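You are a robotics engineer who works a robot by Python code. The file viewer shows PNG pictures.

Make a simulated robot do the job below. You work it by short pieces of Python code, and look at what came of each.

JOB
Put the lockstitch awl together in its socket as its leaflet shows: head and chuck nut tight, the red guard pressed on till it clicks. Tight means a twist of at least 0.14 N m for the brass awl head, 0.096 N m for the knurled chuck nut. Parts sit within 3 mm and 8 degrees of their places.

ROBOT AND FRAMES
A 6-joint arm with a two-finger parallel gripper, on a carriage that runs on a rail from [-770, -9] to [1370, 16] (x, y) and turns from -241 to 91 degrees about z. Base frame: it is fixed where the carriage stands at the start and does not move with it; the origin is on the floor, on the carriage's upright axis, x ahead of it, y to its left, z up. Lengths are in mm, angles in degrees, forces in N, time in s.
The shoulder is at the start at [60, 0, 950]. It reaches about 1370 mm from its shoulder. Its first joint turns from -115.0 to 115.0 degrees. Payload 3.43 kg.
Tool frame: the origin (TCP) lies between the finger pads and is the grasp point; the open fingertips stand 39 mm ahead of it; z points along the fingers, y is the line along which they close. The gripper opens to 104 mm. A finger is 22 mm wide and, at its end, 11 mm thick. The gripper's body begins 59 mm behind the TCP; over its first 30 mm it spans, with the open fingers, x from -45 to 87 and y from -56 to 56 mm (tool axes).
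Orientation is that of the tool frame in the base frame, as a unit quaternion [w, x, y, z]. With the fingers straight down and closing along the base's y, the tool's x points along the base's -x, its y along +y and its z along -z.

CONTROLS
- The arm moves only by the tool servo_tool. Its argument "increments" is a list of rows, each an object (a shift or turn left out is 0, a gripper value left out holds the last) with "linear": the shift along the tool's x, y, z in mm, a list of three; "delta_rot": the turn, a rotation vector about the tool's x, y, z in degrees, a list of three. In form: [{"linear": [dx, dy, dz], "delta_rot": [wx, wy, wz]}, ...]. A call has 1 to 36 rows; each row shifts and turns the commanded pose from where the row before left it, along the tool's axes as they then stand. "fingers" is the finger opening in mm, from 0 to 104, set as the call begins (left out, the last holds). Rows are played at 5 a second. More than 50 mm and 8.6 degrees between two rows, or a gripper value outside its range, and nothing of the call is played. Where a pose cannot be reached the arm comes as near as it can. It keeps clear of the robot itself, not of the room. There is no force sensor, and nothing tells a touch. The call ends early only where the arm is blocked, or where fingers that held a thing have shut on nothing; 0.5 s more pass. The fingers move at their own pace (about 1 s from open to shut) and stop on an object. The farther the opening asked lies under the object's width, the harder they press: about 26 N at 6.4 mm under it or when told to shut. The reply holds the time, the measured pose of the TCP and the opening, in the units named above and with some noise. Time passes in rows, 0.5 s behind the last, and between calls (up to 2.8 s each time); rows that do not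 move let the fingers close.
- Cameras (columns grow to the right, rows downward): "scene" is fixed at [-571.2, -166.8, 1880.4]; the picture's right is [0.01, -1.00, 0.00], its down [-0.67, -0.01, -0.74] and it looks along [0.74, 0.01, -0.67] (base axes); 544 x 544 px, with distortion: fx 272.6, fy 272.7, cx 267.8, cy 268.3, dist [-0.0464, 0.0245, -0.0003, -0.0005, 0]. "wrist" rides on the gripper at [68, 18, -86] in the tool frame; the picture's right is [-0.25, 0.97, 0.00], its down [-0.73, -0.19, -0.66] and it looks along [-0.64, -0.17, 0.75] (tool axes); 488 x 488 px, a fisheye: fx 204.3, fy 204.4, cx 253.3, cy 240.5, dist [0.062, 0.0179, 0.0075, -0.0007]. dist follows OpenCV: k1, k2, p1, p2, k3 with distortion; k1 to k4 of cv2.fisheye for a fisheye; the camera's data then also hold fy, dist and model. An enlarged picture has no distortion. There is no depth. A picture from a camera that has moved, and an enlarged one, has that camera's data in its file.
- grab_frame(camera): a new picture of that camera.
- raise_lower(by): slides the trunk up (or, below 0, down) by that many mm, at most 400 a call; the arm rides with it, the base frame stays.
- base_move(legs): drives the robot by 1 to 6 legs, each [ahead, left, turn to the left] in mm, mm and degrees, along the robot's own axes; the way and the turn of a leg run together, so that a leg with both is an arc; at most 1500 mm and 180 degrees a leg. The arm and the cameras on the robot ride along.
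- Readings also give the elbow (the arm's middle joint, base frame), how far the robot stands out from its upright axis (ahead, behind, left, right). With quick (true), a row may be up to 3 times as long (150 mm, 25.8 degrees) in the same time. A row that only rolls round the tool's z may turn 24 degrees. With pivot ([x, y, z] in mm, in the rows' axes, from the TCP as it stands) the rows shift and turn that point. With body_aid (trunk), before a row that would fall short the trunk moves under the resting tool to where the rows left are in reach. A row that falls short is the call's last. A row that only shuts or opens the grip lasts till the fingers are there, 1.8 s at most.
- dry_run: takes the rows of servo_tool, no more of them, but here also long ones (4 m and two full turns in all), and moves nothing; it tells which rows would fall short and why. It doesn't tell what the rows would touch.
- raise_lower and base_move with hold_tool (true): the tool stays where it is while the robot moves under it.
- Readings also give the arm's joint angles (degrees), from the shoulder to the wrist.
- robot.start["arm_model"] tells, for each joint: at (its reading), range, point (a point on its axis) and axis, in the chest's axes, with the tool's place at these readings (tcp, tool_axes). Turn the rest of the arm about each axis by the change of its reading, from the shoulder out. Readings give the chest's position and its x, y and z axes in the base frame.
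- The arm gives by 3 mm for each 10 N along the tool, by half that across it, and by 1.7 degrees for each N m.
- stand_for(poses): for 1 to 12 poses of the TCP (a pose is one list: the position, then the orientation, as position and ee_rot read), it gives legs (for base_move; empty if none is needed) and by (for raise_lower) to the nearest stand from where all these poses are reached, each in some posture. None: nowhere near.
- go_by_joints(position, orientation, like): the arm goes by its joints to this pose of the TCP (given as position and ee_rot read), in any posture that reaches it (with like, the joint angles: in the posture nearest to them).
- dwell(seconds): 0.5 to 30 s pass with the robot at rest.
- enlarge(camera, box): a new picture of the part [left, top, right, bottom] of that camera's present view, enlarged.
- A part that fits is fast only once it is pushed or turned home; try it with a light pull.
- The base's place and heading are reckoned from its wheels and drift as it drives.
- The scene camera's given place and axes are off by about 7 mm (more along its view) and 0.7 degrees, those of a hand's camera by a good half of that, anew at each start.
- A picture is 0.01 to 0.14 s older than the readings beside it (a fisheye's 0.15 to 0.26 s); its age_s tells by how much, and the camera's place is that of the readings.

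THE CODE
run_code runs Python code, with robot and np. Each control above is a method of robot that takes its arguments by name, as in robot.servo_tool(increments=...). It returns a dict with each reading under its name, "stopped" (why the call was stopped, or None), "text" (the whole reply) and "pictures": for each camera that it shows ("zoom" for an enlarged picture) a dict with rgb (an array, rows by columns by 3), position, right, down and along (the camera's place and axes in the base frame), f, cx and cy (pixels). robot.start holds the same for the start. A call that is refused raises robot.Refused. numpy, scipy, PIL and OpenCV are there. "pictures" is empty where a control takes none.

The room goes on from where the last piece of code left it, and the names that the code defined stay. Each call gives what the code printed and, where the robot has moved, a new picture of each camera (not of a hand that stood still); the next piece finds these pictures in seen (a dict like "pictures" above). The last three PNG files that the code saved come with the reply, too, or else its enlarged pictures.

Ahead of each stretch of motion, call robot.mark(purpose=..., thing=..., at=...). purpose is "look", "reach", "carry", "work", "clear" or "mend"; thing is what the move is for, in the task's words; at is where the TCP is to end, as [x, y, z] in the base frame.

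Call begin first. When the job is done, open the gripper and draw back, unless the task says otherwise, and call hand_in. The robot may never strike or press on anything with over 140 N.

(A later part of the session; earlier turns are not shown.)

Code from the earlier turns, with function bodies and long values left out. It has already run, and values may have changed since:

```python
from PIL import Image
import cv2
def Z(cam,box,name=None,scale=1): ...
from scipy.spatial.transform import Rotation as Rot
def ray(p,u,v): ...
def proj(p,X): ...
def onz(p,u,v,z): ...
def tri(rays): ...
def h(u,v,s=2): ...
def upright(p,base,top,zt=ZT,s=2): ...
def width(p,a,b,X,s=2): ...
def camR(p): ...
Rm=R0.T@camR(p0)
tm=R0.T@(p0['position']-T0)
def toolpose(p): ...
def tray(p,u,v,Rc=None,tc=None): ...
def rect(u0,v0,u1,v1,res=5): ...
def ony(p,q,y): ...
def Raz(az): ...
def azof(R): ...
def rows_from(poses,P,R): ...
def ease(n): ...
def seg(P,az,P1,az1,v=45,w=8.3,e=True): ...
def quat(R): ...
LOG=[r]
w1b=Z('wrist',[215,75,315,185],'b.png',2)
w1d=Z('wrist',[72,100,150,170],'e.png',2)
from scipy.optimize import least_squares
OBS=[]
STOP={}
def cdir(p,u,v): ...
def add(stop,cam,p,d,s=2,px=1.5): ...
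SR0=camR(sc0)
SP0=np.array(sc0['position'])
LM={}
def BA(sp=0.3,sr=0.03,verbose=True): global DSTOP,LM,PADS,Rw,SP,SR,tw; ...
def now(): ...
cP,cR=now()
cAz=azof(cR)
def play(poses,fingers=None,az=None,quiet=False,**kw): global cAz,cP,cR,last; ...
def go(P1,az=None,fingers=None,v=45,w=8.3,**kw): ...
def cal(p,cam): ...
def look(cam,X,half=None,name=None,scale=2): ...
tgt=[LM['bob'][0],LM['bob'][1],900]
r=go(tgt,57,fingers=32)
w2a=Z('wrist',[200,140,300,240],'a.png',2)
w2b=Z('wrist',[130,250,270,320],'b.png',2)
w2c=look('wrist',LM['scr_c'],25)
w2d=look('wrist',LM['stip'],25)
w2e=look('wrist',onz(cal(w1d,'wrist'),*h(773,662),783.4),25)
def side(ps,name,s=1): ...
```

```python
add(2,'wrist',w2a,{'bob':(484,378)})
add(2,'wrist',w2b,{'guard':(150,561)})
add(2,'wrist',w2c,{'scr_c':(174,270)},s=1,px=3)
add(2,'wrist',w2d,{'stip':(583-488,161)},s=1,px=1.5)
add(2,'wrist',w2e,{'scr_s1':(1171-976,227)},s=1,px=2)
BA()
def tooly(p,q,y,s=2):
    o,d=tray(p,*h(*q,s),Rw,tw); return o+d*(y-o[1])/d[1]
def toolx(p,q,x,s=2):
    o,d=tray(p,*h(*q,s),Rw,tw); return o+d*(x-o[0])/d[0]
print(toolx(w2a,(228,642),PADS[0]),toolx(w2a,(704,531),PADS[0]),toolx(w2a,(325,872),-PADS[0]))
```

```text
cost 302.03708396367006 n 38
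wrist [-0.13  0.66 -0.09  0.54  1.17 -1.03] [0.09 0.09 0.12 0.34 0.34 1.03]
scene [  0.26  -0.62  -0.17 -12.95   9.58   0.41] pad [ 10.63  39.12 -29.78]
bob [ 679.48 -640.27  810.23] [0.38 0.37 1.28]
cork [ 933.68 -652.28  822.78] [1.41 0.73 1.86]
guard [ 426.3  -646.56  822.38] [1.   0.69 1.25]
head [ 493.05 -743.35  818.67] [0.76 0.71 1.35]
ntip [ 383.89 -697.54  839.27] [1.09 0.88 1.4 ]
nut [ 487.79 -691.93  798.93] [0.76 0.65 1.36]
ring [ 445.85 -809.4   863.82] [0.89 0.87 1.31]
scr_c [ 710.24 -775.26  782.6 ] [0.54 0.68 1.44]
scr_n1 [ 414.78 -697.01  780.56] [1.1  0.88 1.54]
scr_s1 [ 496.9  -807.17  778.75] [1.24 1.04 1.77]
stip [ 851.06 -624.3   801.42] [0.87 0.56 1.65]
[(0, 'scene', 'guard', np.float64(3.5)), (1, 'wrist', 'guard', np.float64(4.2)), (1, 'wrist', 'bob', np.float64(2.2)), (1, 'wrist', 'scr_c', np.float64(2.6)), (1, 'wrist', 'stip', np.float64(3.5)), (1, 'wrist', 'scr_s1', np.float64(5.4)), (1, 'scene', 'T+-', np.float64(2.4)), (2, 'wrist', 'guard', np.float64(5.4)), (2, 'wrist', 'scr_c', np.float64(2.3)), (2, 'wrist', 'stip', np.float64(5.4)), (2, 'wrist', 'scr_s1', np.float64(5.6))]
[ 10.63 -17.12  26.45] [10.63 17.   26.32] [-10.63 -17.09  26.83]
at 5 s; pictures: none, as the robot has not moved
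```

```python
def BA(sp=0.3,sr=0.03,verbose=True,show=None):
    global Rw,tw,SR,SP,LM,PADS,DSTOP,KW,KS
    names=sorted({o[2] for o in OBS if o[2][0] not in 'TB'})
    names=[n for n in names if sum(o[2]==n for o in OBS)>1]
    stops=sorted(STOP)
    for n in names:
        if n not in LM:
            rs=[]
            for st,cam,nn,c,sg in OBS:
                if nn==n:
                    P,R=STOP[st]
                    o,d=(SP,SR@c) if cam=='scene' else (P+R@tw,R@Rw@c)
                    if n[0]=='G': o,d=R.T@(o-P),R.T@d
                    rs.append((o,d))
            LM[n]=tri(rs)[0]
    use=[o for o in OBS if o[2] in names or o[2][0] in 'TB']
    N0=21
    def unpack(x):
        Rw=Rot.from_rotvec(x[0:3],degrees=True).as_matrix()@Rm; tw=tm+x[3:6]
        SR=Rot.from_rotvec(x[6:9],degrees=True).as_matrix()@SR0; SP=SP0+x[9:12]
        L={n:x[N0+3*i:N0+3+3*i] for i,n in enumerate(names)}; k=N0+3*len(names)
        D=x[k:].reshape(-1,6); Ms=Rot.from_rotvec(D[:,3:],degrees=True).as_matrix()
        S={s:(STOP[s][0]+D[i,:3],Ms[i]@STOP[s][1]) for i,s in enumerate(stops)}
        return Rw,tw,SR,SP,x[12:15],L,S,D
    def f(x):
        Rw,tw,SR,SP,pad,L,S,D=unpack(x); res=[]
        for st,cam,n,c,sg in use:
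            P,R=S[st]
            if n[0] in 'TB': X=P+R@np.array([pad[0]*(1 if n[1]=='+' else -1),52.8*(1 if n[2]=='+' else -1),pad[1] if n[0]=='T' else pad[2]])
            elif n[0]=='G': X=P+R@L[n]
            else: X=L[n]
            v=SR.T@(X-SP) if cam=='scene' else Rw.T@(R.T@(X-P)-tw)
            k=x[18:21]/100 if cam=='scene' else x[15:18]/100
            v=np.array([v[0]*(1+k[0])+k[1]*v[2],v[1]*(1+k[0])+k[2]*v[2],v[2]])
            res.append((v/np.linalg.norm(v)-c)/sg)
        W=np.array([[1.5]*3+[0.15]*3 if s==0 else [sp]*3+[sr]*3 for s in stops])
        return np.concatenate(res+[x[0:3]/0.3,x[3:6]/3,x[6:9]/0.6,x[9:12]/7,(pad-[11,39,-29])/[1,1,5],x[15:21]/KPRI,(D/W).ravel()])
    x0=np.concatenate([np.zeros(12),[11,39,-29],np.zeros(6)]+[LM[n] for n in names]+[np.zeros(6*len(stops))])
    s=least_squares(f,x0,method='lm')
    Rw,tw,SR,SP,PADS,L,S,D=unpack(s.x); LM.update(L); DSTOP=dict(zip(stops,D)); KW=s.x[15:18]/100; KS=s.x[18:21]/100
    sd=np.sqrt(np.diag(np.linalg.inv(s.jac.T@s.jac)))
    if verbose:
        print('cost',2*s.cost,'n',len(use)); print('wrist',s.x[:6],sd[:6]); print('scene',s.x[6:12],'pad',PADS,'K%',s.x[15:21],sd[15:21])
        for i,n in enumerate(names):
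            if show is None or n in show: print(n,LM[n],sd[N0+3*i:N0+3+3*i])
        e=np.linalg.norm(s.fun[:3*len(use)].reshape(-1,3),axis=1)
        print([(o[0],o[1],o[2],round(float(x),1)) for o,x in zip(use,e) if x>2]); print(D)
KPRI=np.array([1.5,1,1,1.5,1,1])
BA()
```

```text
cost 207.6140632245611 n 38
wrist [ 0.38  0.81  0.07  2.02  0.77 -1.31] [0.14 0.13 0.14 0.43 0.36 1.18]
scene [  0.03  -0.18  -0.39 -12.09   4.61  -7.53] pad [ 10.76  39.   -29.82] K% [-0.49 -1.67 -0.81 -0.61  0.94  1.1 ] [0.36 0.27 0.41 0.64 0.59 0.68]
bob [ 679.75 -640.16  810.38] [0.42 0.39 1.39]
cork [ 935.16 -651.9   823.89] [1.57 0.78 1.97]
guard [ 423.38 -647.15  824.21] [1.3  0.74 1.34]
head [ 490.99 -744.05  819.9 ] [0.99 0.79 1.48]
ntip [ 380.28 -697.84  841.44] [1.37 0.93 1.5 ]
nut [ 485.64 -692.22  800.21] [1.01 0.7  1.51]
ring [ 443.07 -810.59  865.66] [1.12 1.02 1.42]
scr_c [ 711.4  -776.38  782.69] [0.58 0.83 1.6 ]
scr_n1 [ 411.69 -697.47  782.34] [1.4  0.94 1.69]
scr_s1 [ 496.25 -809.01  780.71] [1.37 1.14 1.91]
stip [ 851.74 -623.67  802.33] [0.96 0.59 1.8 ]
[(0, 'wrist', 'B+-', 2.1), (0, 'wrist', 'T-+', 2.0), (0, 'scene', 'guard', 2.7), (1, 'wrist', 'guard', 3.3), (1, 'wrist', 'bob', 2.4), (1, 'wrist', 'scr_c', 3.9), (1, 'wrist', 'stip', 2.8), (1, 'wrist', 'scr_s1', 2.7), (2, 'wrist', 'guard', 4.1), (2, 'wrist', 'scr_c', 3.2), (2, 'wrist', 'stip', 3.9), (2, 'wrist', 'scr_s1', 2.8)]
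[[ 0.68  0.47 -1.21  0.16 -0.06  0.06]
 [-0.78  0.04 -0.46  0.    0.02 -0.1 ]
 [ 0.77 -0.07  0.52 -0.    0.01  0.1 ]]
at 5 s; pictures: none, as the robot has not moved
```

```python
def nd(p,q,s=2):
    c=cdir(p,*h(*q,s)); return c/np.linalg.norm(c)
print(np.degrees(nd(w2b,(847,544))-nd(w2e,(195,227),1)))
print(np.degrees(nd(w2b,(736,108))-nd(w2a,(325,872))))
pw=seen['wrist']
for p,q,s in [(w2b,(150,561),2),(w2a,(484,378),2),(w2d,(95,161),1),(w2c,(174,270),1)]:
    o,d=ray(p,*h(*q,s)); print(proj(pw,o+100*d),p['f'],p['cx'],p['cy'])
KPRI=np.ones(6)*1e-3
BA(sp=3,sr=0.03,show=['bob']);BA(sp=0.3,sr=0.5,show=['bob']);BA(sp=1,sr=0.3)
Image.fromarray(pw['rgb'][0:330,110:440]).resize((990,990),Image.LANCZOS).save('raw.png')
```

```text
[-0.04 -0.    0.  ]
[-0.02  0.14  0.01]
[146.18 297.37] 622.0 434.8 89.1
[249.23 175.03] 914.1 260.4 489.9
[382.99  26.3 ] 349.2 -261.1 748.8
[343.35 220.86] 1606.3 -575.2 433.2
cost 212.61571789004714 n 38
wrist [-0.   -0.18 -0.04  2.02  1.47 -0.32] [0.12 0.14 0.14 0.36 0.38 1.05]
scene [ -0.24  -0.7   -0.12  -7.85  13.42 -10.45] pad [ 10.68  38.84 -29.37] K% [ 0. -0. -0. -0.  0.  0.] [0. 0. 0. 0. 0. 0.]
bob [ 681.52 -642.97  808.73] [1.84 2.12 2.3 ]
[(0, 'scene', 'guard', 2.5), (1, 'wrist', 'guard', 4.2), (1, 'wrist', 'bob', 4.2), (1, 'wrist', 'stip', 3.4), (1, 'wrist', 'scr_s1', 4.6), (2, 'wrist', 'bob', 2.1), (2, 'wrist', 'guard', 4.4), (2, 'wrist', 'stip', 5.0), (2, 'wrist', 'scr_s1', 4.8)]
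[[-0.29 -0.39  0.6  -0.09  0.02 -0.03]
 [-1.73  0.98 -0.85  0.01 -0.   -0.12]
 [ 4.31 -1.88  0.35 -0.    0.01  0.13]]
cost 24.602509656236382 n 38
wrist [-0.12  0.14 -0.01  1.81  1.37 -1.24] [0.14 0.2  0.15 0.43 0.42 1.09]
scene [ 0.15 -0.15  0.01 -2.72  5.2   6.67] pad [ 10.74  39.32 -29.88] K% [-0.  0.  0. -0.  0. -0.] [0. 0. 0. 0. 0. 0.]
bob [ 678.23 -640.91  810.58] [0.62 0.71 1.34]
[]
[[-0.09 -0.01 -0.07  0.01  0.   -0.01]
 [-0.21  0.05 -0.27  0.13  0.65 -0.26]
 [ 0.22 -0.06  0.26 -0.27  0.34  1.17]]
cost 24.688189664001673 n 38
wrist [-0.09  0.18 -0.06  1.6   1.32 -1.14] [0.13 0.19 0.14 0.41 0.41 1.08]
scene [ 0.27 -0.36 -0.18  0.33  5.71 -0.45] pad [ 10.66  39.15 -29.8 ] K% [-0. -0.  0. -0.  0.  0.] [0. 0. 0. 0. 0. 0.]
bob [ 679.25 -640.75  810.82] [0.88 1.   1.56]
cork [ 937.05 -655.04  818.67] [1.93 1.31 2.22]
guard [ 427.43 -647.97  825.24] [1.37 1.37 1.66]
head [ 493.36 -742.65  820.84] [1.17 1.34 1.66]
ntip [ 385.2  -697.1   841.68] [1.45 1.52 1.76]
nut [ 488.43 -691.63  800.93] [1.18 1.33 1.67]
ring [ 446.12 -807.75  866.31] [1.29 1.46 1.69]
scr_c [ 710.44 -776.28  782.78] [1.08 1.27 1.72]
scr_n1 [ 415.84 -696.86  783.05] [1.47 1.58 1.89]
scr_s1 [ 499.02 -806.65  783.73] [1.61 1.74 2.37]
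stip [ 852.77 -625.3   798.46] [1.36 1.13 2.  ]
[]
[[ 0.03 -0.1   0.08 -0.01  0.    0.  ]
 [-1.15  0.14 -0.84  0.14  0.24 -0.49]
 [ 1.12 -0.21  0.82 -0.05  0.14  0.87]]
at 5 s; pictures: raw.png
```

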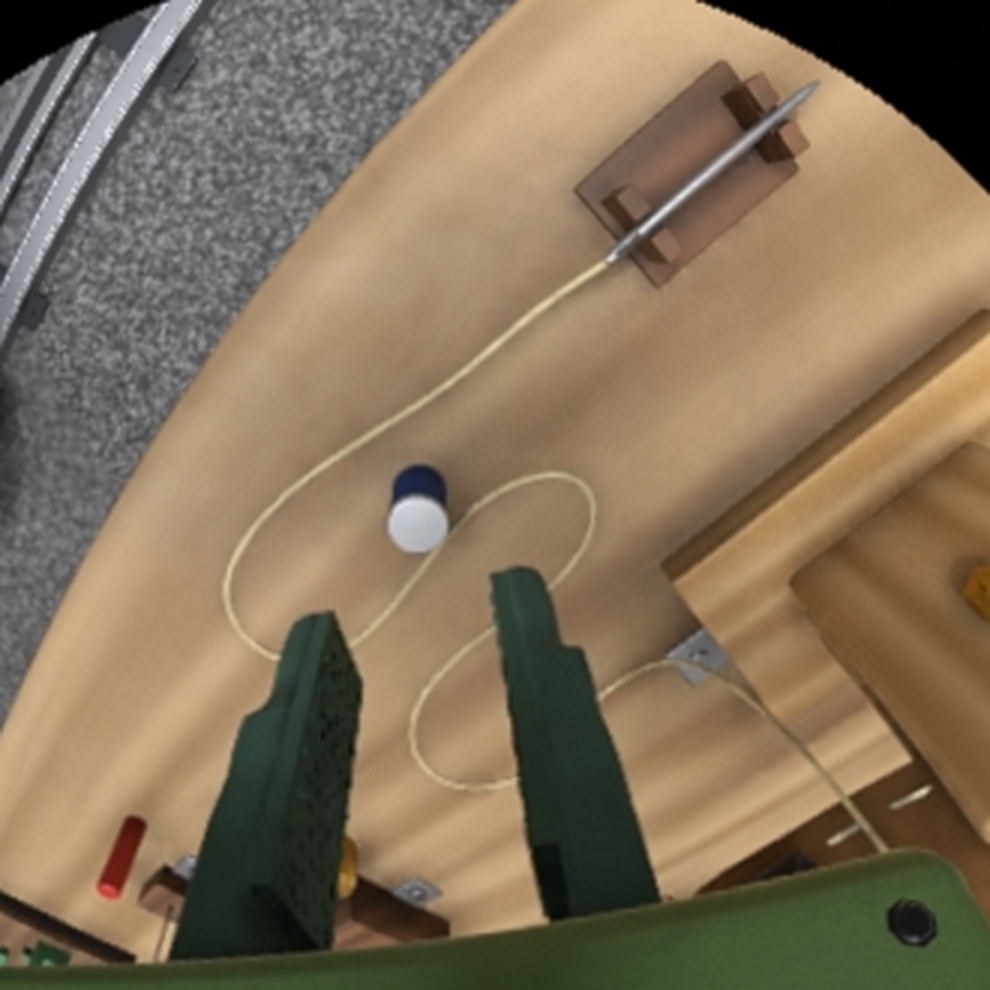

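```python
print(last['pictures'].keys())
g=robot.grab_frame(camera='wrist')['pictures']['wrist']
for n,p in [('seen',seen['wrist']),('grab',g),('zoom',w2a)]+[('last',v) for k,v in last['pictures'].items() if k=='wrist']:
    P,R=toolpose(p); print(n,p['age_s'],P,azof(R))
def shift(a,b,c,r=24):
    A=cv2.cvtColor(a['rgb'],cv2.COLOR_RGB2GRAY)[c[1]-r:c[1]+r,c[0]-r:c[0]+r].astype(np.float32)
    B=cv2.cvtColor(b['rgb'],cv2.COLOR_RGB2GRAY)[c[1]-r:c[1]+r,c[0]-r:c[0]+r].astype(np.float32)
    M=np.eye(2,3,dtype=np.float32); cc,M=cv2.findTransformECC(A,B,M,cv2.MOTION_TRANSLATION); return M[:,2]
if 'wrist' in last['pictures']:
    for c in [(345,55),(249,170),(150,285)]: print(shift(last['pictures']['wrist'],g,c),shift(seen['wrist'],g,c))
```

```text
dict_keys([])
seen 0.244 [ 681.16 -641.24  900.06] 56.980740350276065
grab 0.244 [ 681.16 -641.24  900.06] 56.980740350276065
zoom 0.244 [ 681.16 -641.24  900.06] 56.980740350276065
at 5 s; pictures: none, as the robot has not moved
```

```python
r=robot.dwell(seconds=0.5); print(r['time'],r['position'],r['ee_rot'],r['joint angles'],r['opening'])
g2=robot.grab_frame(camera='wrist')['pictures']['wrist']
P,R=toolpose(g2); print(g2['age_s'],P,azof(R),Rot.from_matrix(R@cR.T).as_rotvec(degrees=True))
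for c in [(345,55),(249,170),(140,275)]: print(shift(g,g2,c))
```

```text
5.8 [681.6, -642.0, 900.5] [0.0, 0.878, 0.478, -0.001] [-3.0, 44.7, 0.0, 90.2, -0.1, 45.2, 79.9] 32.4
0.221 [ 681.15 -641.13  900.56] 57.082944311194844 [0.07 0.12 0.08]
[-0.27 -3.2 ]
[0.85 0.91]
[3.27 2.66]
at 6 s; pictures: scene, wrist
```

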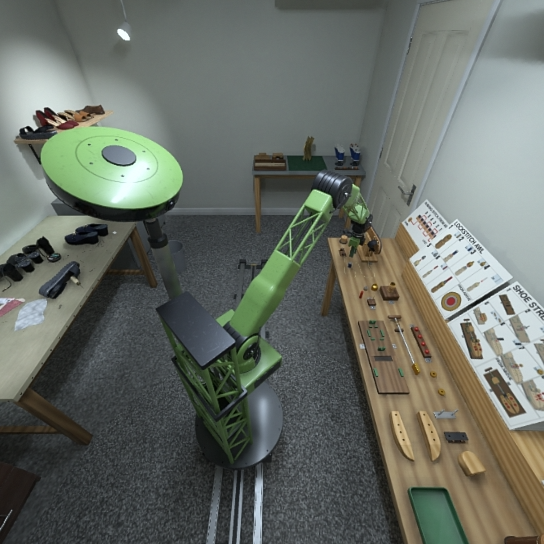

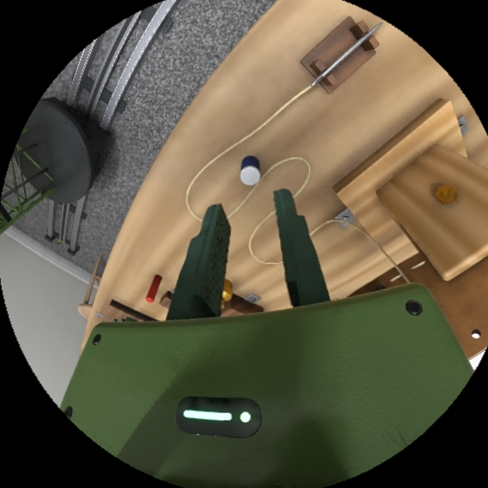

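```python
OBS[:]=[o for o in OBS if o[0]!=2]; del STOP[2]
w2a=Z('wrist',[200,140,300,240],'a.png',2)
w2b=look('wrist',LM['guard'],25)
w2c=look('wrist',LM['scr_c'],25)
w2d=look('wrist',LM['stip'],25)
w2e=look('wrist',LM['scr_s1'],25)
def grid(ps,name):
    a=[p['rgb'] if isinstance(p,dict) else p for p in ps]
    while len(a)%2: a.append(np.zeros_like(a[0]))
    Image.fromarray(np.vstack([np.hstack(a[i:i+2]) for i in range(0,len(a),2)])).save(name)
grid([w2b,w2c,w2d,w2e],'b.png')
s2=look('scene',[681,-643,900],22,'c.png')
```

```text
at 6 s; pictures: a.png, b.png, c.png
```

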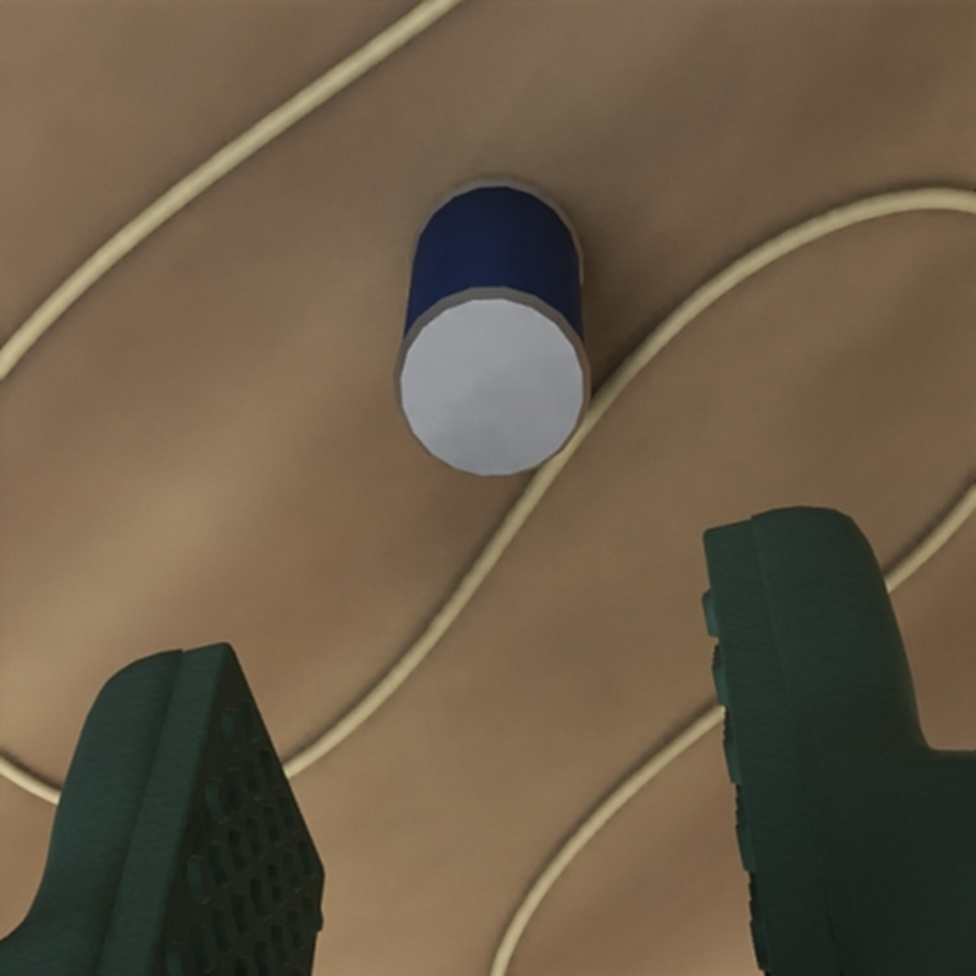

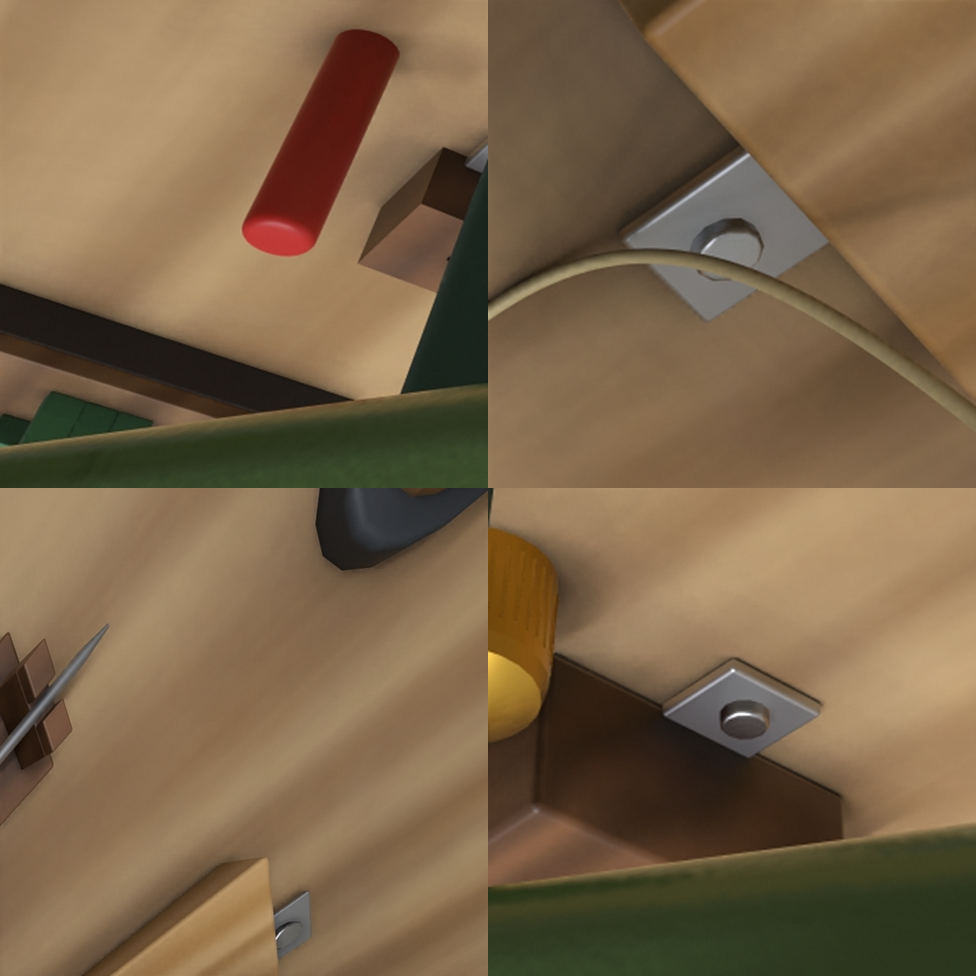

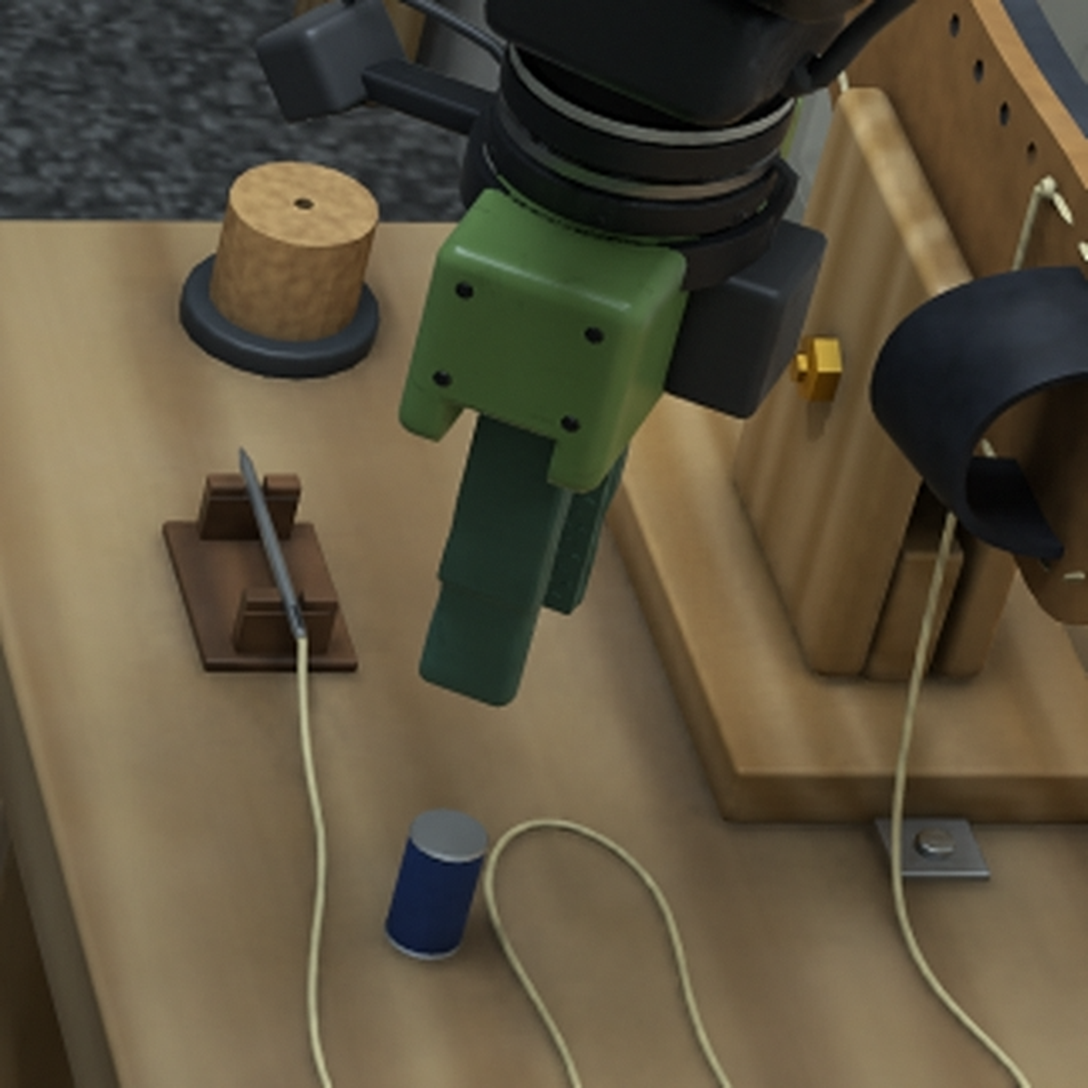

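```python
add(2,'wrist',w2a,{'bob':(492,388)})
add(2,'wrist',w2b,{'guard':(278,239)},s=1,px=2)
add(2,'wrist',w2c,{'scr_c':(730-488,253)},s=1,px=3)
add(2,'wrist',w2d,{'stip':(108,625-488)},s=1,px=1.5)
add(2,'wrist',w2e,{'scr_s1':(745-488,726-488)},s=1,px=2)
add(2,'scene',s2,{'G1':(464,290),'G2':(594,335),'G3':(442,379),'G4':(570,424)},px=1)
BA()
print(toolx(w2a,(228,642),PADS[0]),toolx(w2a,(704,531),PADS[0]),toolx(w2a,(325,872),-PADS[0]))
```

```text
cost 14.07350734078505 n 38
wrist [-0.04  0.46  0.02  1.14  1.54 -1.48] [0.09 0.09 0.13 0.34 0.35 1.03]
scene [ 0.3  -0.4   0.22  1.05 -5.35 -2.34] pad [ 10.61  39.15 -29.92] K% [-0. -0.  0.  0.  0.  0.] [0. 0. 0. 0. 0. 0.]
bob [ 679.56 -640.57  813.41] [0.38 0.38 1.28]
cork [ 936.52 -653.07  821.23] [1.45 0.76 1.93]
guard [ 428.94 -649.97  827.27] [1.   0.72 1.25]
head [ 495.31 -743.65  822.79] [0.76 0.72 1.34]
ntip [ 387.16 -699.04  843.56] [1.09 0.9  1.39]
nut [ 490.04 -692.82  802.98] [0.76 0.67 1.36]
ring [ 448.68 -808.91  868.04] [0.89 0.88 1.31]
scr_c [ 712.06 -775.61  784.74] [0.54 0.69 1.44]
scr_n1 [ 417.72 -698.54  785.14] [1.1  0.9  1.53]
scr_s1 [ 500.51 -808.32  783.78] [1.23 1.05 1.75]
stip [ 852.69 -624.03  800.94] [0.89 0.58 1.71]
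[]
[[ 0.63 -0.21  0.22 -0.03 -0.03  0.08]
 [-0.2   0.12  0.04  0.01  0.01  0.  ]
 [ 0.18 -0.1  -0.05 -0.   -0.   -0.  ]]
[ 10.61 -17.22  26.31] [10.61 17.08 26.11] [-10.61 -17.15  26.4 ]
at 6 s; pictures: none, as the robot has not moved
```

```python
def sync():
    global cP,cR,cAz
    cP,cR=now(); a=azof(cR); cAz=a+360*round((cAz-a)/360)
def path(wps,fingers=None,settle=2,syn=True,**kw):
    # wps: (P, az, v)
    if syn: sync()
    ps=[]; P,az=cP,cAz
    for P1,az1,v in wps:
        az1=az if az1 is None else az1
        ps+=seg(P,az,P1,az1,v); P,az=np.array(P1,float),az1
    return play(ps+[ps[-1]]*settle,fingers,az,**kw)
def mark(purpose,thing,at): robot.mark(purpose=purpose,thing=thing,at=[round(float(x),1) for x in at])
tgt=[LM['bob'][0],LM['bob'][1],827]
mark('reach','bobbin',tgt)
r=path([(tgt,57,22)])
w3a=Z('wrist',[200,165,300,265],'a.png',2)
w3b=look('wrist',LM['guard']-[0,0,20],25)
w3c=look('wrist',LM['scr_c'],25)
w3d=look('wrist',LM['stip'],25)
grid([w3b,w3c,w3d],'b.png')
s3=look('scene',[681,-643,850],22,'c.png')
```

```text
t 7.4 stop None cmd [ 679.56 -640.57  827.  ] cam-cmd [ 0.07 -0.87 -0.76] read-cmd [ 0.14 -0.83 -1.6 ] rot err [0.04 0.18 0.04] open 32.4 j [-2.9, 48.8, 0.0, 92.2, -0.1, 39.1, 79.9] chest [-0.2, 0.2, 949.7]
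Traceback (most recent call last):
  File "code27", line 20, in <module>
    w3d=look('wrist',LM['stip'],25)
  File "code17", line 29, in look
    return Z(cam,[int(c[0]-half),int(c[1]-half),int(c[0]+half),int(c[1]+half)],name,scale)
  File "code1", line 7, in Z
    r=robot.enlarge(camera=cam,box=box)
Refused: the op, or a key or number that it needs
at 7 s; pictures: scene, wrist, a.png
```

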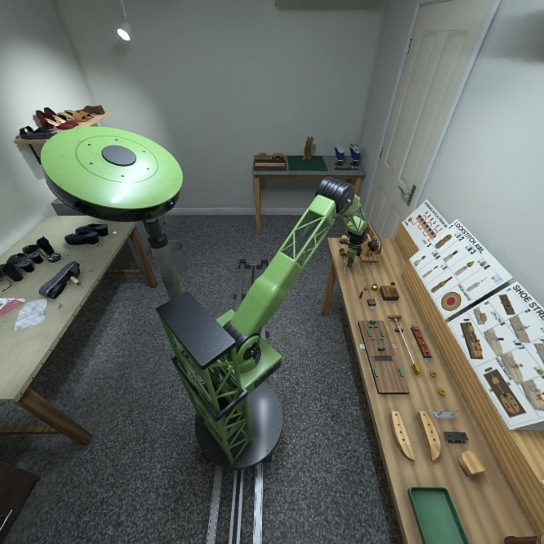

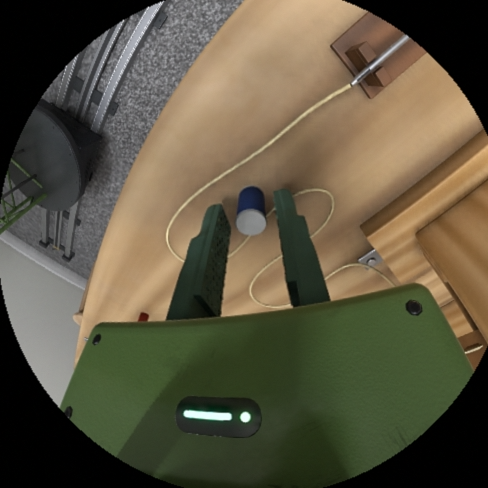

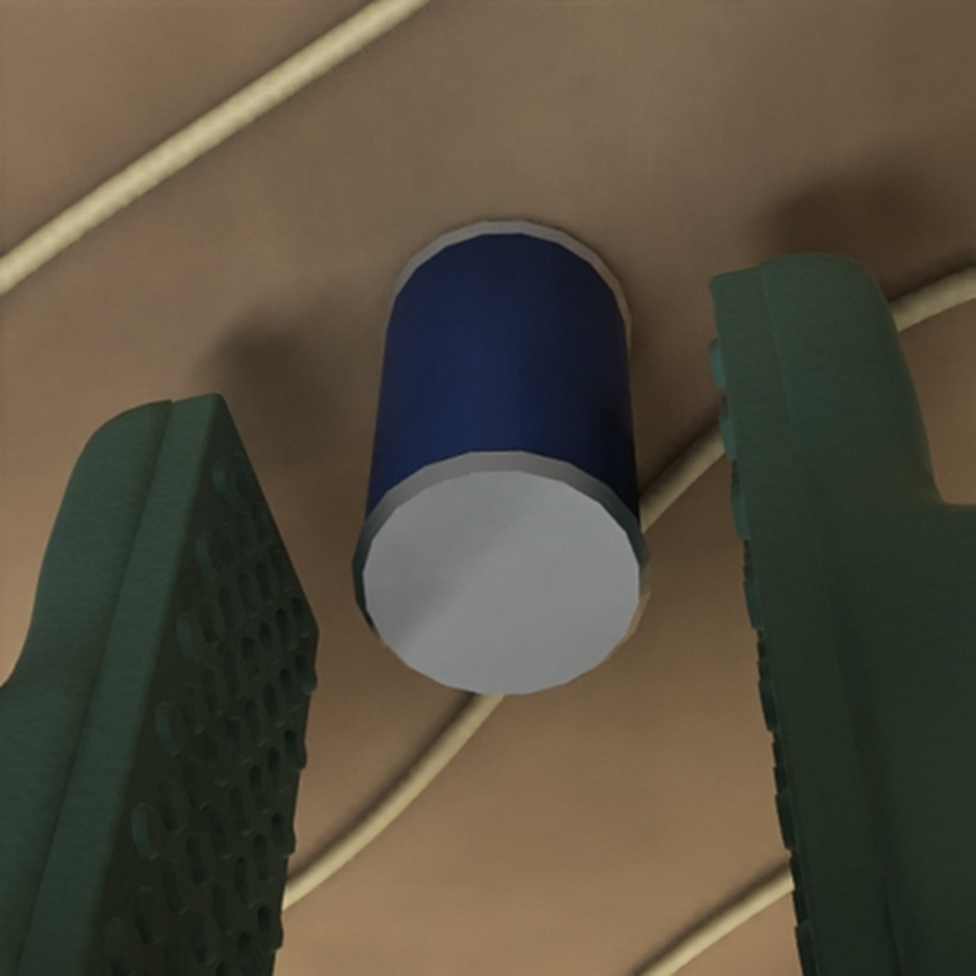

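```python
from scipy.ndimage import map_coordinates, gaussian_filter1d
def samp(p,X):
    sh=X.shape[:-1]; q=proj(p,X.reshape(-1,3))
    return np.stack([map_coordinates(p['rgb'][...,c].astype(float),[q[:,1],q[:,0]],order=1,mode='nearest') for c in range(3)],-1).reshape(*sh,3)
def circ(p,X,r,dr=1.0,angs=None,sign=0,it=3,draw=None,fixr=False):
    X=np.array(X,float); A=np.radians(np.arange(0,360,4) if angs is None else np.array(angs))
    U=np.stack([np.cos(A),np.sin(A),0*A],1)
    for k in range(it):
        t=np.linspace(-dr,dr,41)
        I=samp(p,X+U[:,None]*(r+t)[None,:,None])
        G=gaussian_filter1d(I,1.5,axis=1,order=1)
        G=np.linalg.norm(G,axis=2) if sign==0 else sign*G.sum(2)
        E=X+U*(r+t[G.argmax(1)])[:,None]
        r0=r
        s=least_squares(lambda x:np.append(np.hypot(E[:,0]-x[0],E[:,1]-x[1])-(r0 if fixr else x[2]),(x[2]-r0)*(1 if fixr else 0)),[X[0],X[1],r],loss='cauchy',f_scale=0.08)
        X[:2]=s.x[:2]; r=s.x[2]; dr=max(dr*0.6,min(dr,0.35))
    if draw is not None:
        sc=draw.shape[0]/p['rgb'].shape[0]
        for q in proj(p,X+U*r): cv2.circle(draw,(int(round((q[0]+.5)*sc-.5)),int(round((q[1]+.5)*sc-.5))),1,(255,0,255),-1)
    return X,r,float(np.median(np.abs(s.fun)))
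def big(p,s=2): return np.array(Image.fromarray(p['rgb']).resize((p['rgb'].shape[1]*s,p['rgb'].shape[0]*s),Image.LANCZOS))
def save(a,n): Image.fromarray(a).save(n)
def addX(stop,cam,p,name,X,px=0.5):
    add(stop,cam,p,{name:tuple(proj(cal(p,cam),X))},s=1,px=px)
for p,q in [(w1b,(381,299)),(w2a,(492,388)),(w3a,(501,582))]:
    c=cal(p,'wrist'); print(circ(c,onz(c,*h(*q),813.4),8.6,1.0,sign=-1),c['position'])
s3=look('scene',[681,-643,850],22,'c.png')
save(big(w3c),'b.png')
```

```text
(array([ 680.04, -640.97,  813.4 ]), np.float64(9.00826922144567), 0.033252840419475405) [ 674.32 -626.71 1161.29]
(array([ 679.14, -640.57,  813.4 ]), np.float64(8.961930984057952), 0.034994763793809724) [ 735.62 -593.88  988.28]
(array([ 679.02, -642.16,  813.4 ]), np.float64(9.033506780314827), 0.030357062220755182) [ 734.22 -594.19  913.88]
at 7 s; pictures: c.png, b.png
```

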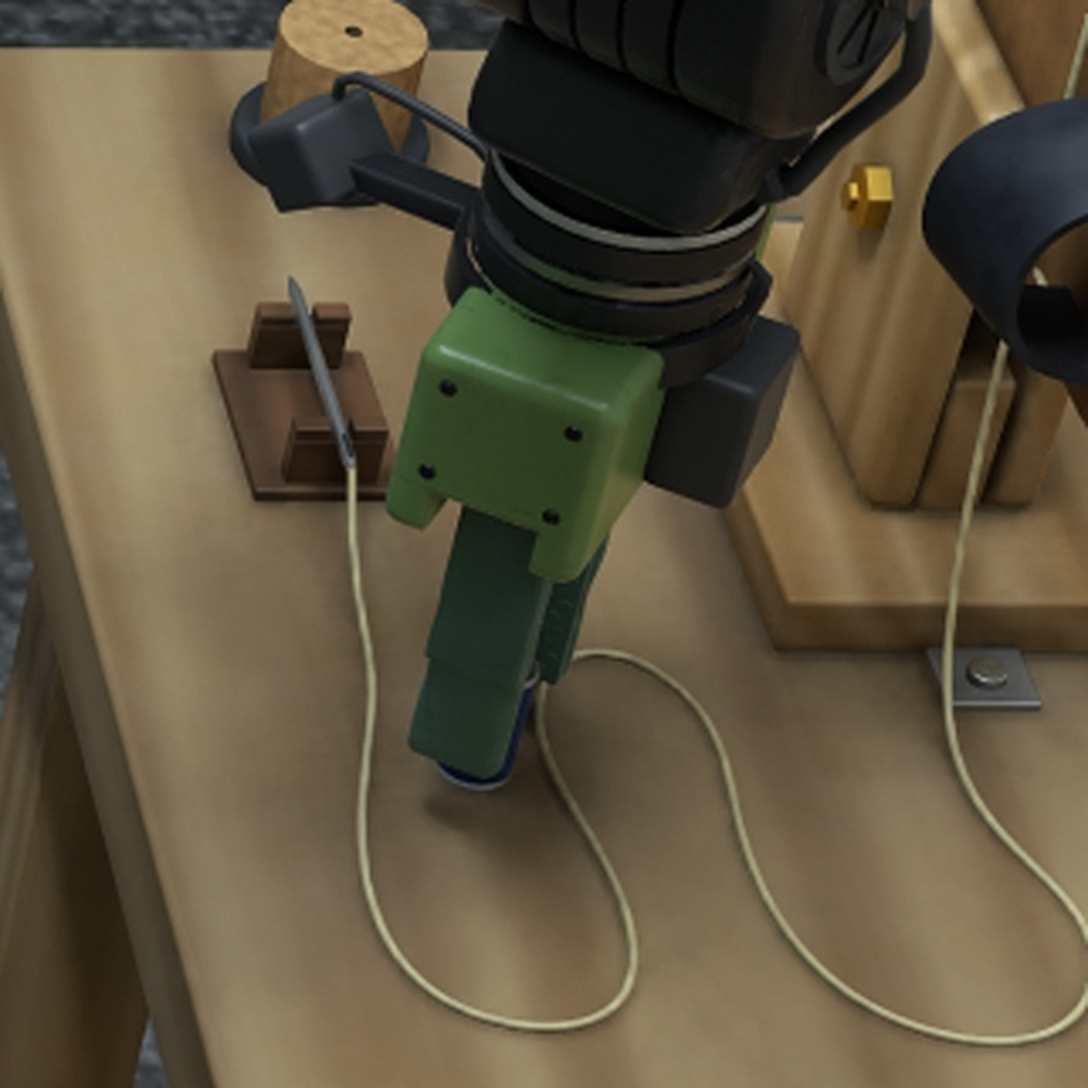

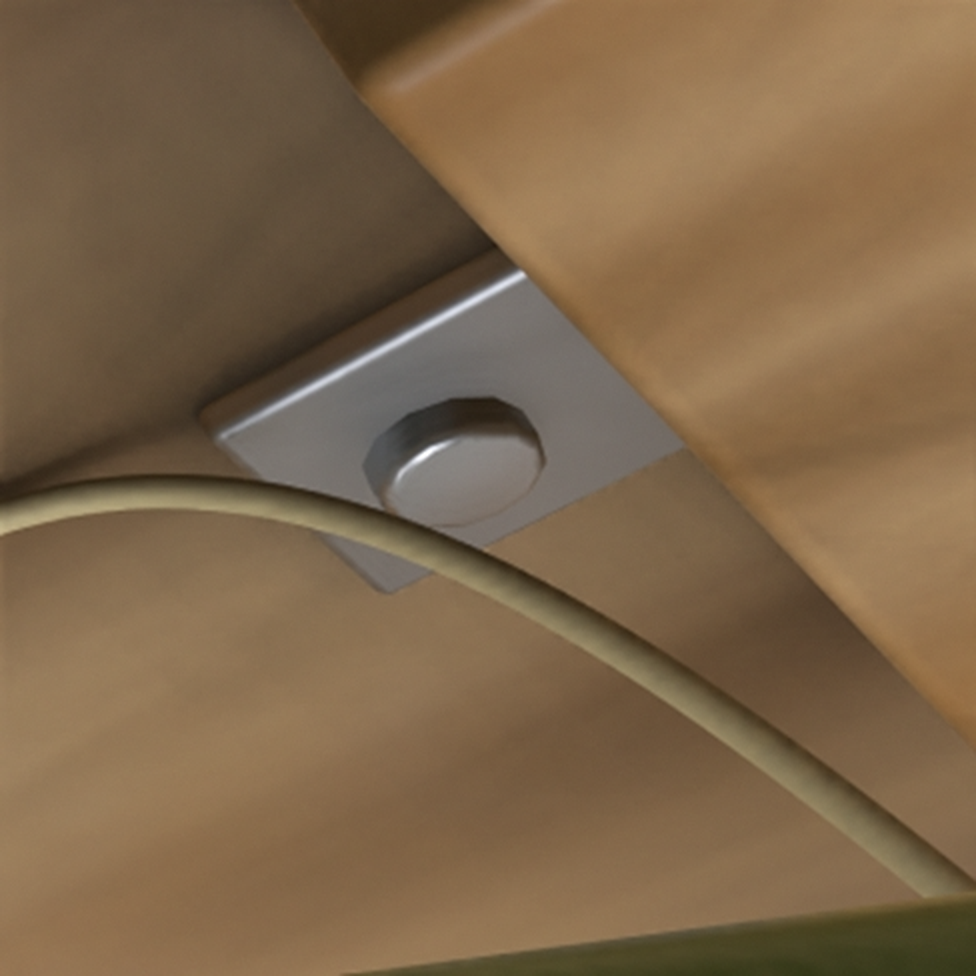

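```python
def blob(p,q,s=2,r=7):
    u,v=h(*q,s); g=cv2.cvtColor(p['rgb'],cv2.COLOR_RGB2GRAY).astype(float)
    for i in range(3):
        yy,xx=np.mgrid[:g.shape[0],:g.shape[1]]; d=np.hypot(xx-u,yy-v)
        bg=np.median(g[(d>r)&(d<r+2)]); w=np.clip(bg*0.85-g,0,None)*(d<=r)
        u,v=(w*xx).sum()/w.sum(),(w*yy).sum()/w.sum()
    return u,v
g2={n:blob(s2,q) for n,q in {'G1':(464,290),'G2':(594,335),'G3':(442,379),'G4':(570,424)}.items()}
g3={n:blob(s3,q) for n,q in {'G1':(448,388),'G2':(573,434),'G3':(427,471),'G4':(551,517)}.items()}
P2,R2=STOP[2]; P3,R3=toolpose(w3a)
for n in g2:
    o,d=ray(cal(s2,'scene'),*g2[n]); ot,dt=R2.T@(o-P2),R2.T@d; G=ot+dt*(-56-ot[1])/dt[1]; LM[n]=G
    o,d=ray(cal(s3,'scene'),*g3[n]); X=P3+R3@G; e=o+d*((X-o)@d)-X
    print(n,G,e)
def tcam(p):
    # the wrist picture in a frame fixed to the tool: x = tool x, y = -tool y, z = -tool z (up)
    F=np.diag([1,-1,-1.]); M=F@Rw; q=dict(p); q.update(position=F@tw,right=M[:,0],down=M[:,1],along=M[:,2]); return q
def circ3(c,X,r,**kw):
    X,rr,e=circ(c,X,r,**kw); return c['position']+(X-c['position'])*r/rr,e
c=tcam(w3a); print(circ3(c,onz(c,*h(501,582),-13),9.0,sign=-1))
```

```text
G1 [  14.28  -56.   -103.68] [-0.3   0.81 -0.75]
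G2 [ -15.59  -56.   -103.56] [-0.34  0.82 -0.82]
G3 [ 14.48 -56.   -79.18] [-0.37  0.83 -0.82]
G4 [-15.49 -56.   -78.96] [-0.26  0.83 -0.7 ]
(array([ -0.69,   0.01, -12.54]), 0.035765409496205436)
at 7 s; pictures: none, as the robot has not moved
```

```python
from scipy.interpolate import BSpline
def curve(ctrl,az1=None,v=40,w=8.3,fingers=None,settle=2,rot=(0,1),R1=None,nmin=0,**kw):
    sync()
    C=np.array([cP]+[np.array(c,float) for c in ctrl]); k=min(2,len(C)-1)
    kn=np.concatenate([[0]*k,np.linspace(0,1,len(C)-k+1),[1]*k])
    X=BSpline(kn,C,k)(np.linspace(0,1,600)); S=np.concatenate([[0],np.cumsum(np.linalg.norm(np.diff(X,axis=0),axis=1))])
    az1=cAz if az1 is None else az1
    n=max(nmin,int(np.ceil(max(S[-1]/v,abs(az1-cAz)/w/(rot[1]-rot[0]))+1.8))); ss=ease(n)
    ps=[(np.array([np.interp(s*S[-1],S,X[:,i]) for i in range(3)]),Raz(cAz+(az1-cAz)*np.clip((s-rot[0])/(rot[1]-rot[0]),0,1))) for s in ss]
    return play(ps+[ps[-1]]*settle,fingers,az1,**kw)
def grip(f,n=1):
    global last
    r=robot.servo_tool(increments=[{'linear':[0,0,0]}]*n,fingers=f); last=r
    print('t',r['time'],'open',r['opening'],r['stopped'],now()[0]); return r
add(2,'scene',s2,{},s=1)
X,rr,e=circ(cal(w3a,'wrist'),[679,-642.2,813.4],9,0.6,sign=-1); addX(3,'wrist',w3a,'bob',X)
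add(3,'wrist',w3c,{'scr_c':(463,482)},px=4); add(3,'scene',s3,g3,s=1,px=0.4)
mark('reach','bobbin',cP); grip(14)
tgt=LM['ring']+[0,0,60]
mark('carry','bobbin',tgt)
r=curve([[679.5,-641,915],[580,-680,960],[470,-795,960],tgt],57)
w4=Z('wrist',[200,150,300,250],'a.png',2)
s4=look('scene',tgt+[0,0,20],25,'b.png')
```

```text
t 8.2 open 19.6 None [ 679.62 -641.44  826.14]
t 11.1 stop None cmd [ 448.68 -808.91  928.04] cam-cmd [-2.22  0.09  0.37] read-cmd [-2.28 -1.79 -1.14] rot err [ 0.   -0.43  0.19] open 18.9 j [16.2, 42.7, 0.0, 90.9, 0.4, 46.2, 60.4] chest [-0.2, 0.2, 949.7]
at 11 s; pictures: scene, wrist, a.png, b.png
```

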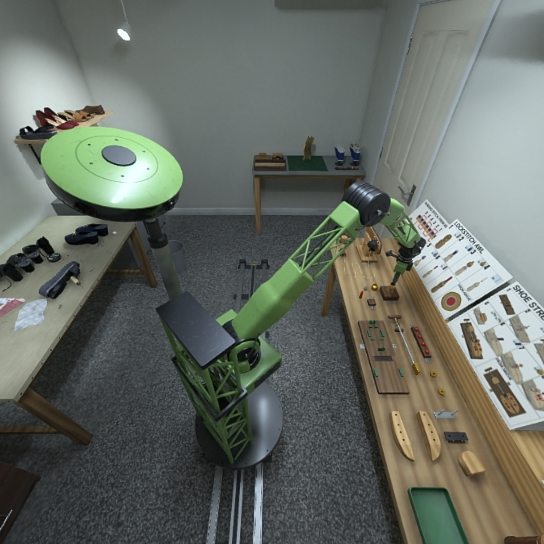

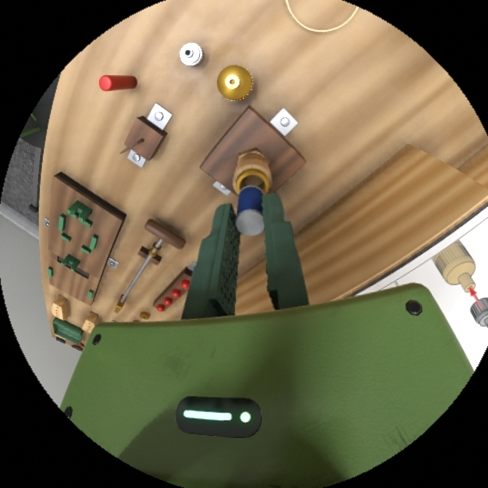

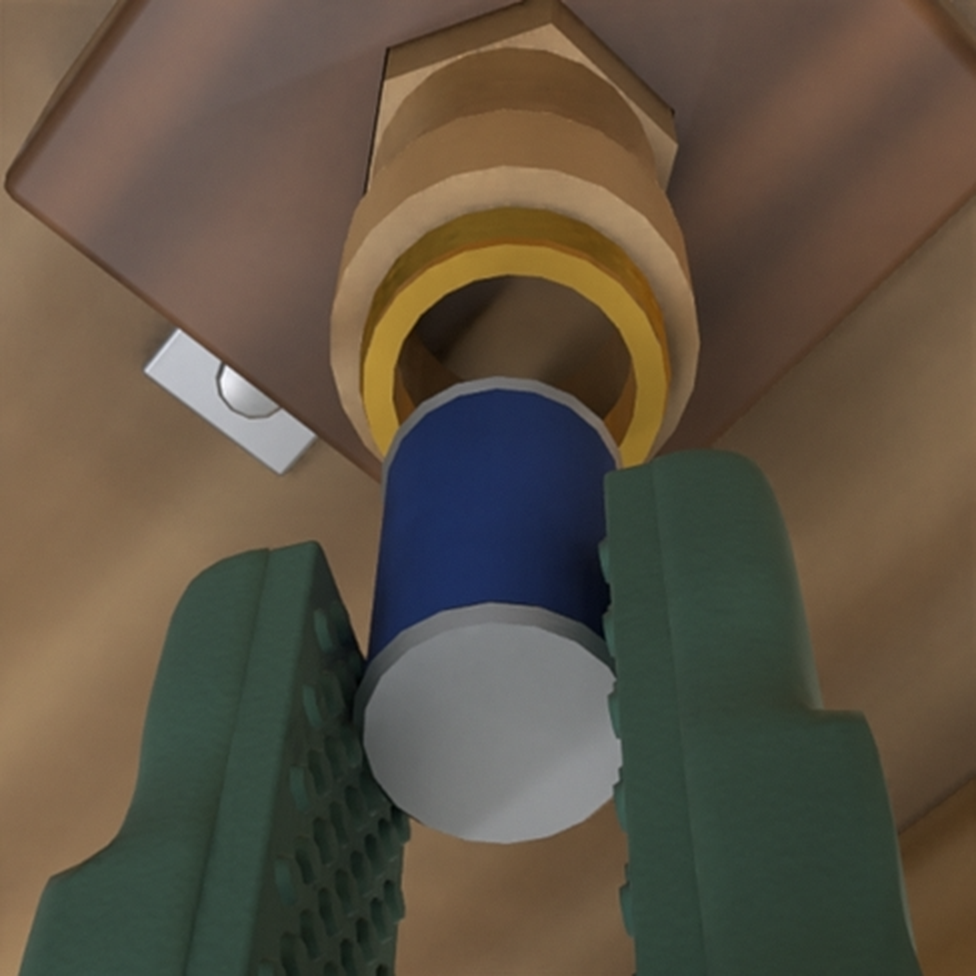

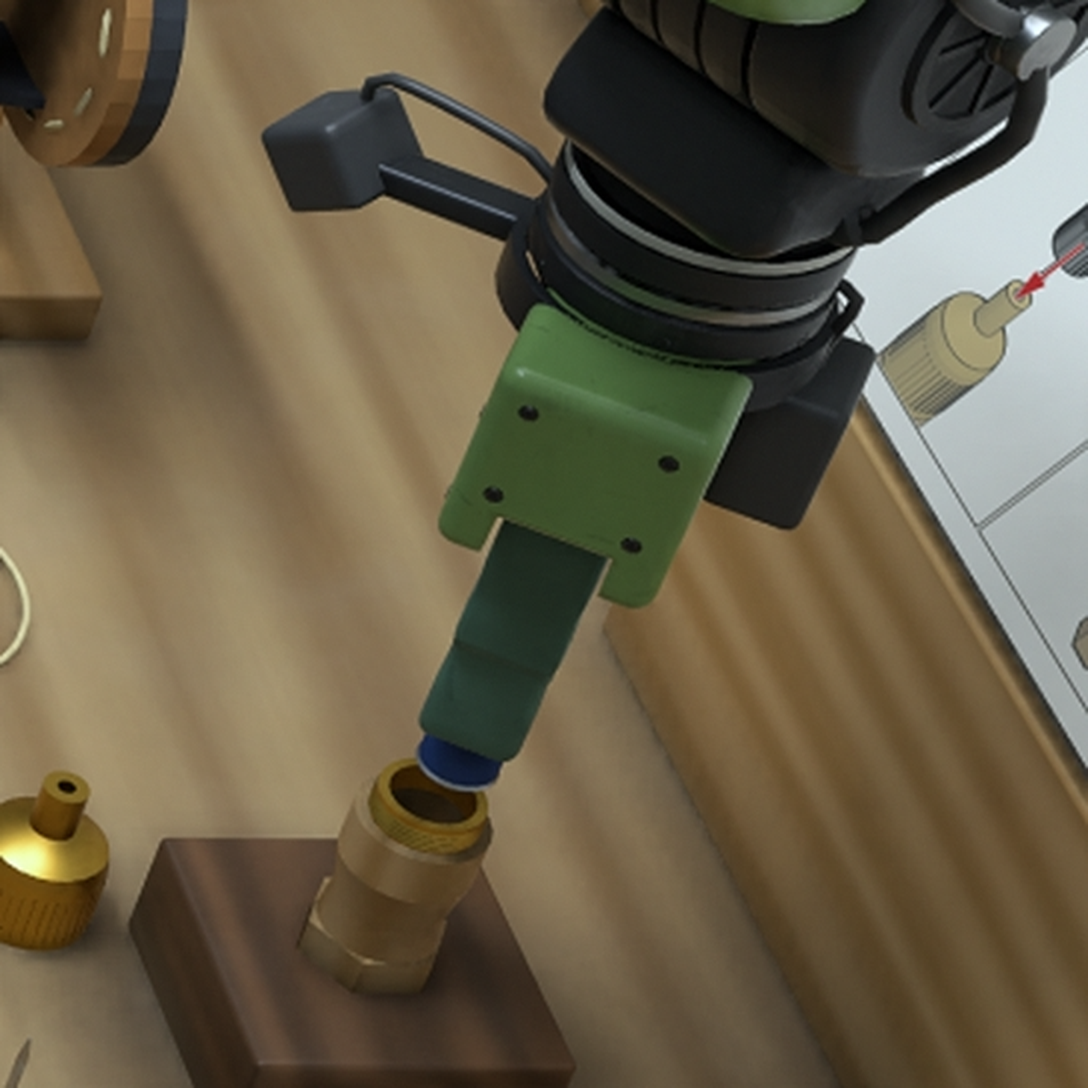

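```python
W4={n:look('wrist',LM[n],22) for n in ['nut','head','guard','ntip','scr_n1','scr_s1','ring']}
grid([W4[n] for n in ['nut','head','guard','ntip']],'a.png')
grid([W4[n] for n in ['scr_n1','scr_s1','ring']],'b.png')
```

```text
at 11 s; pictures: a.png, b.png
```

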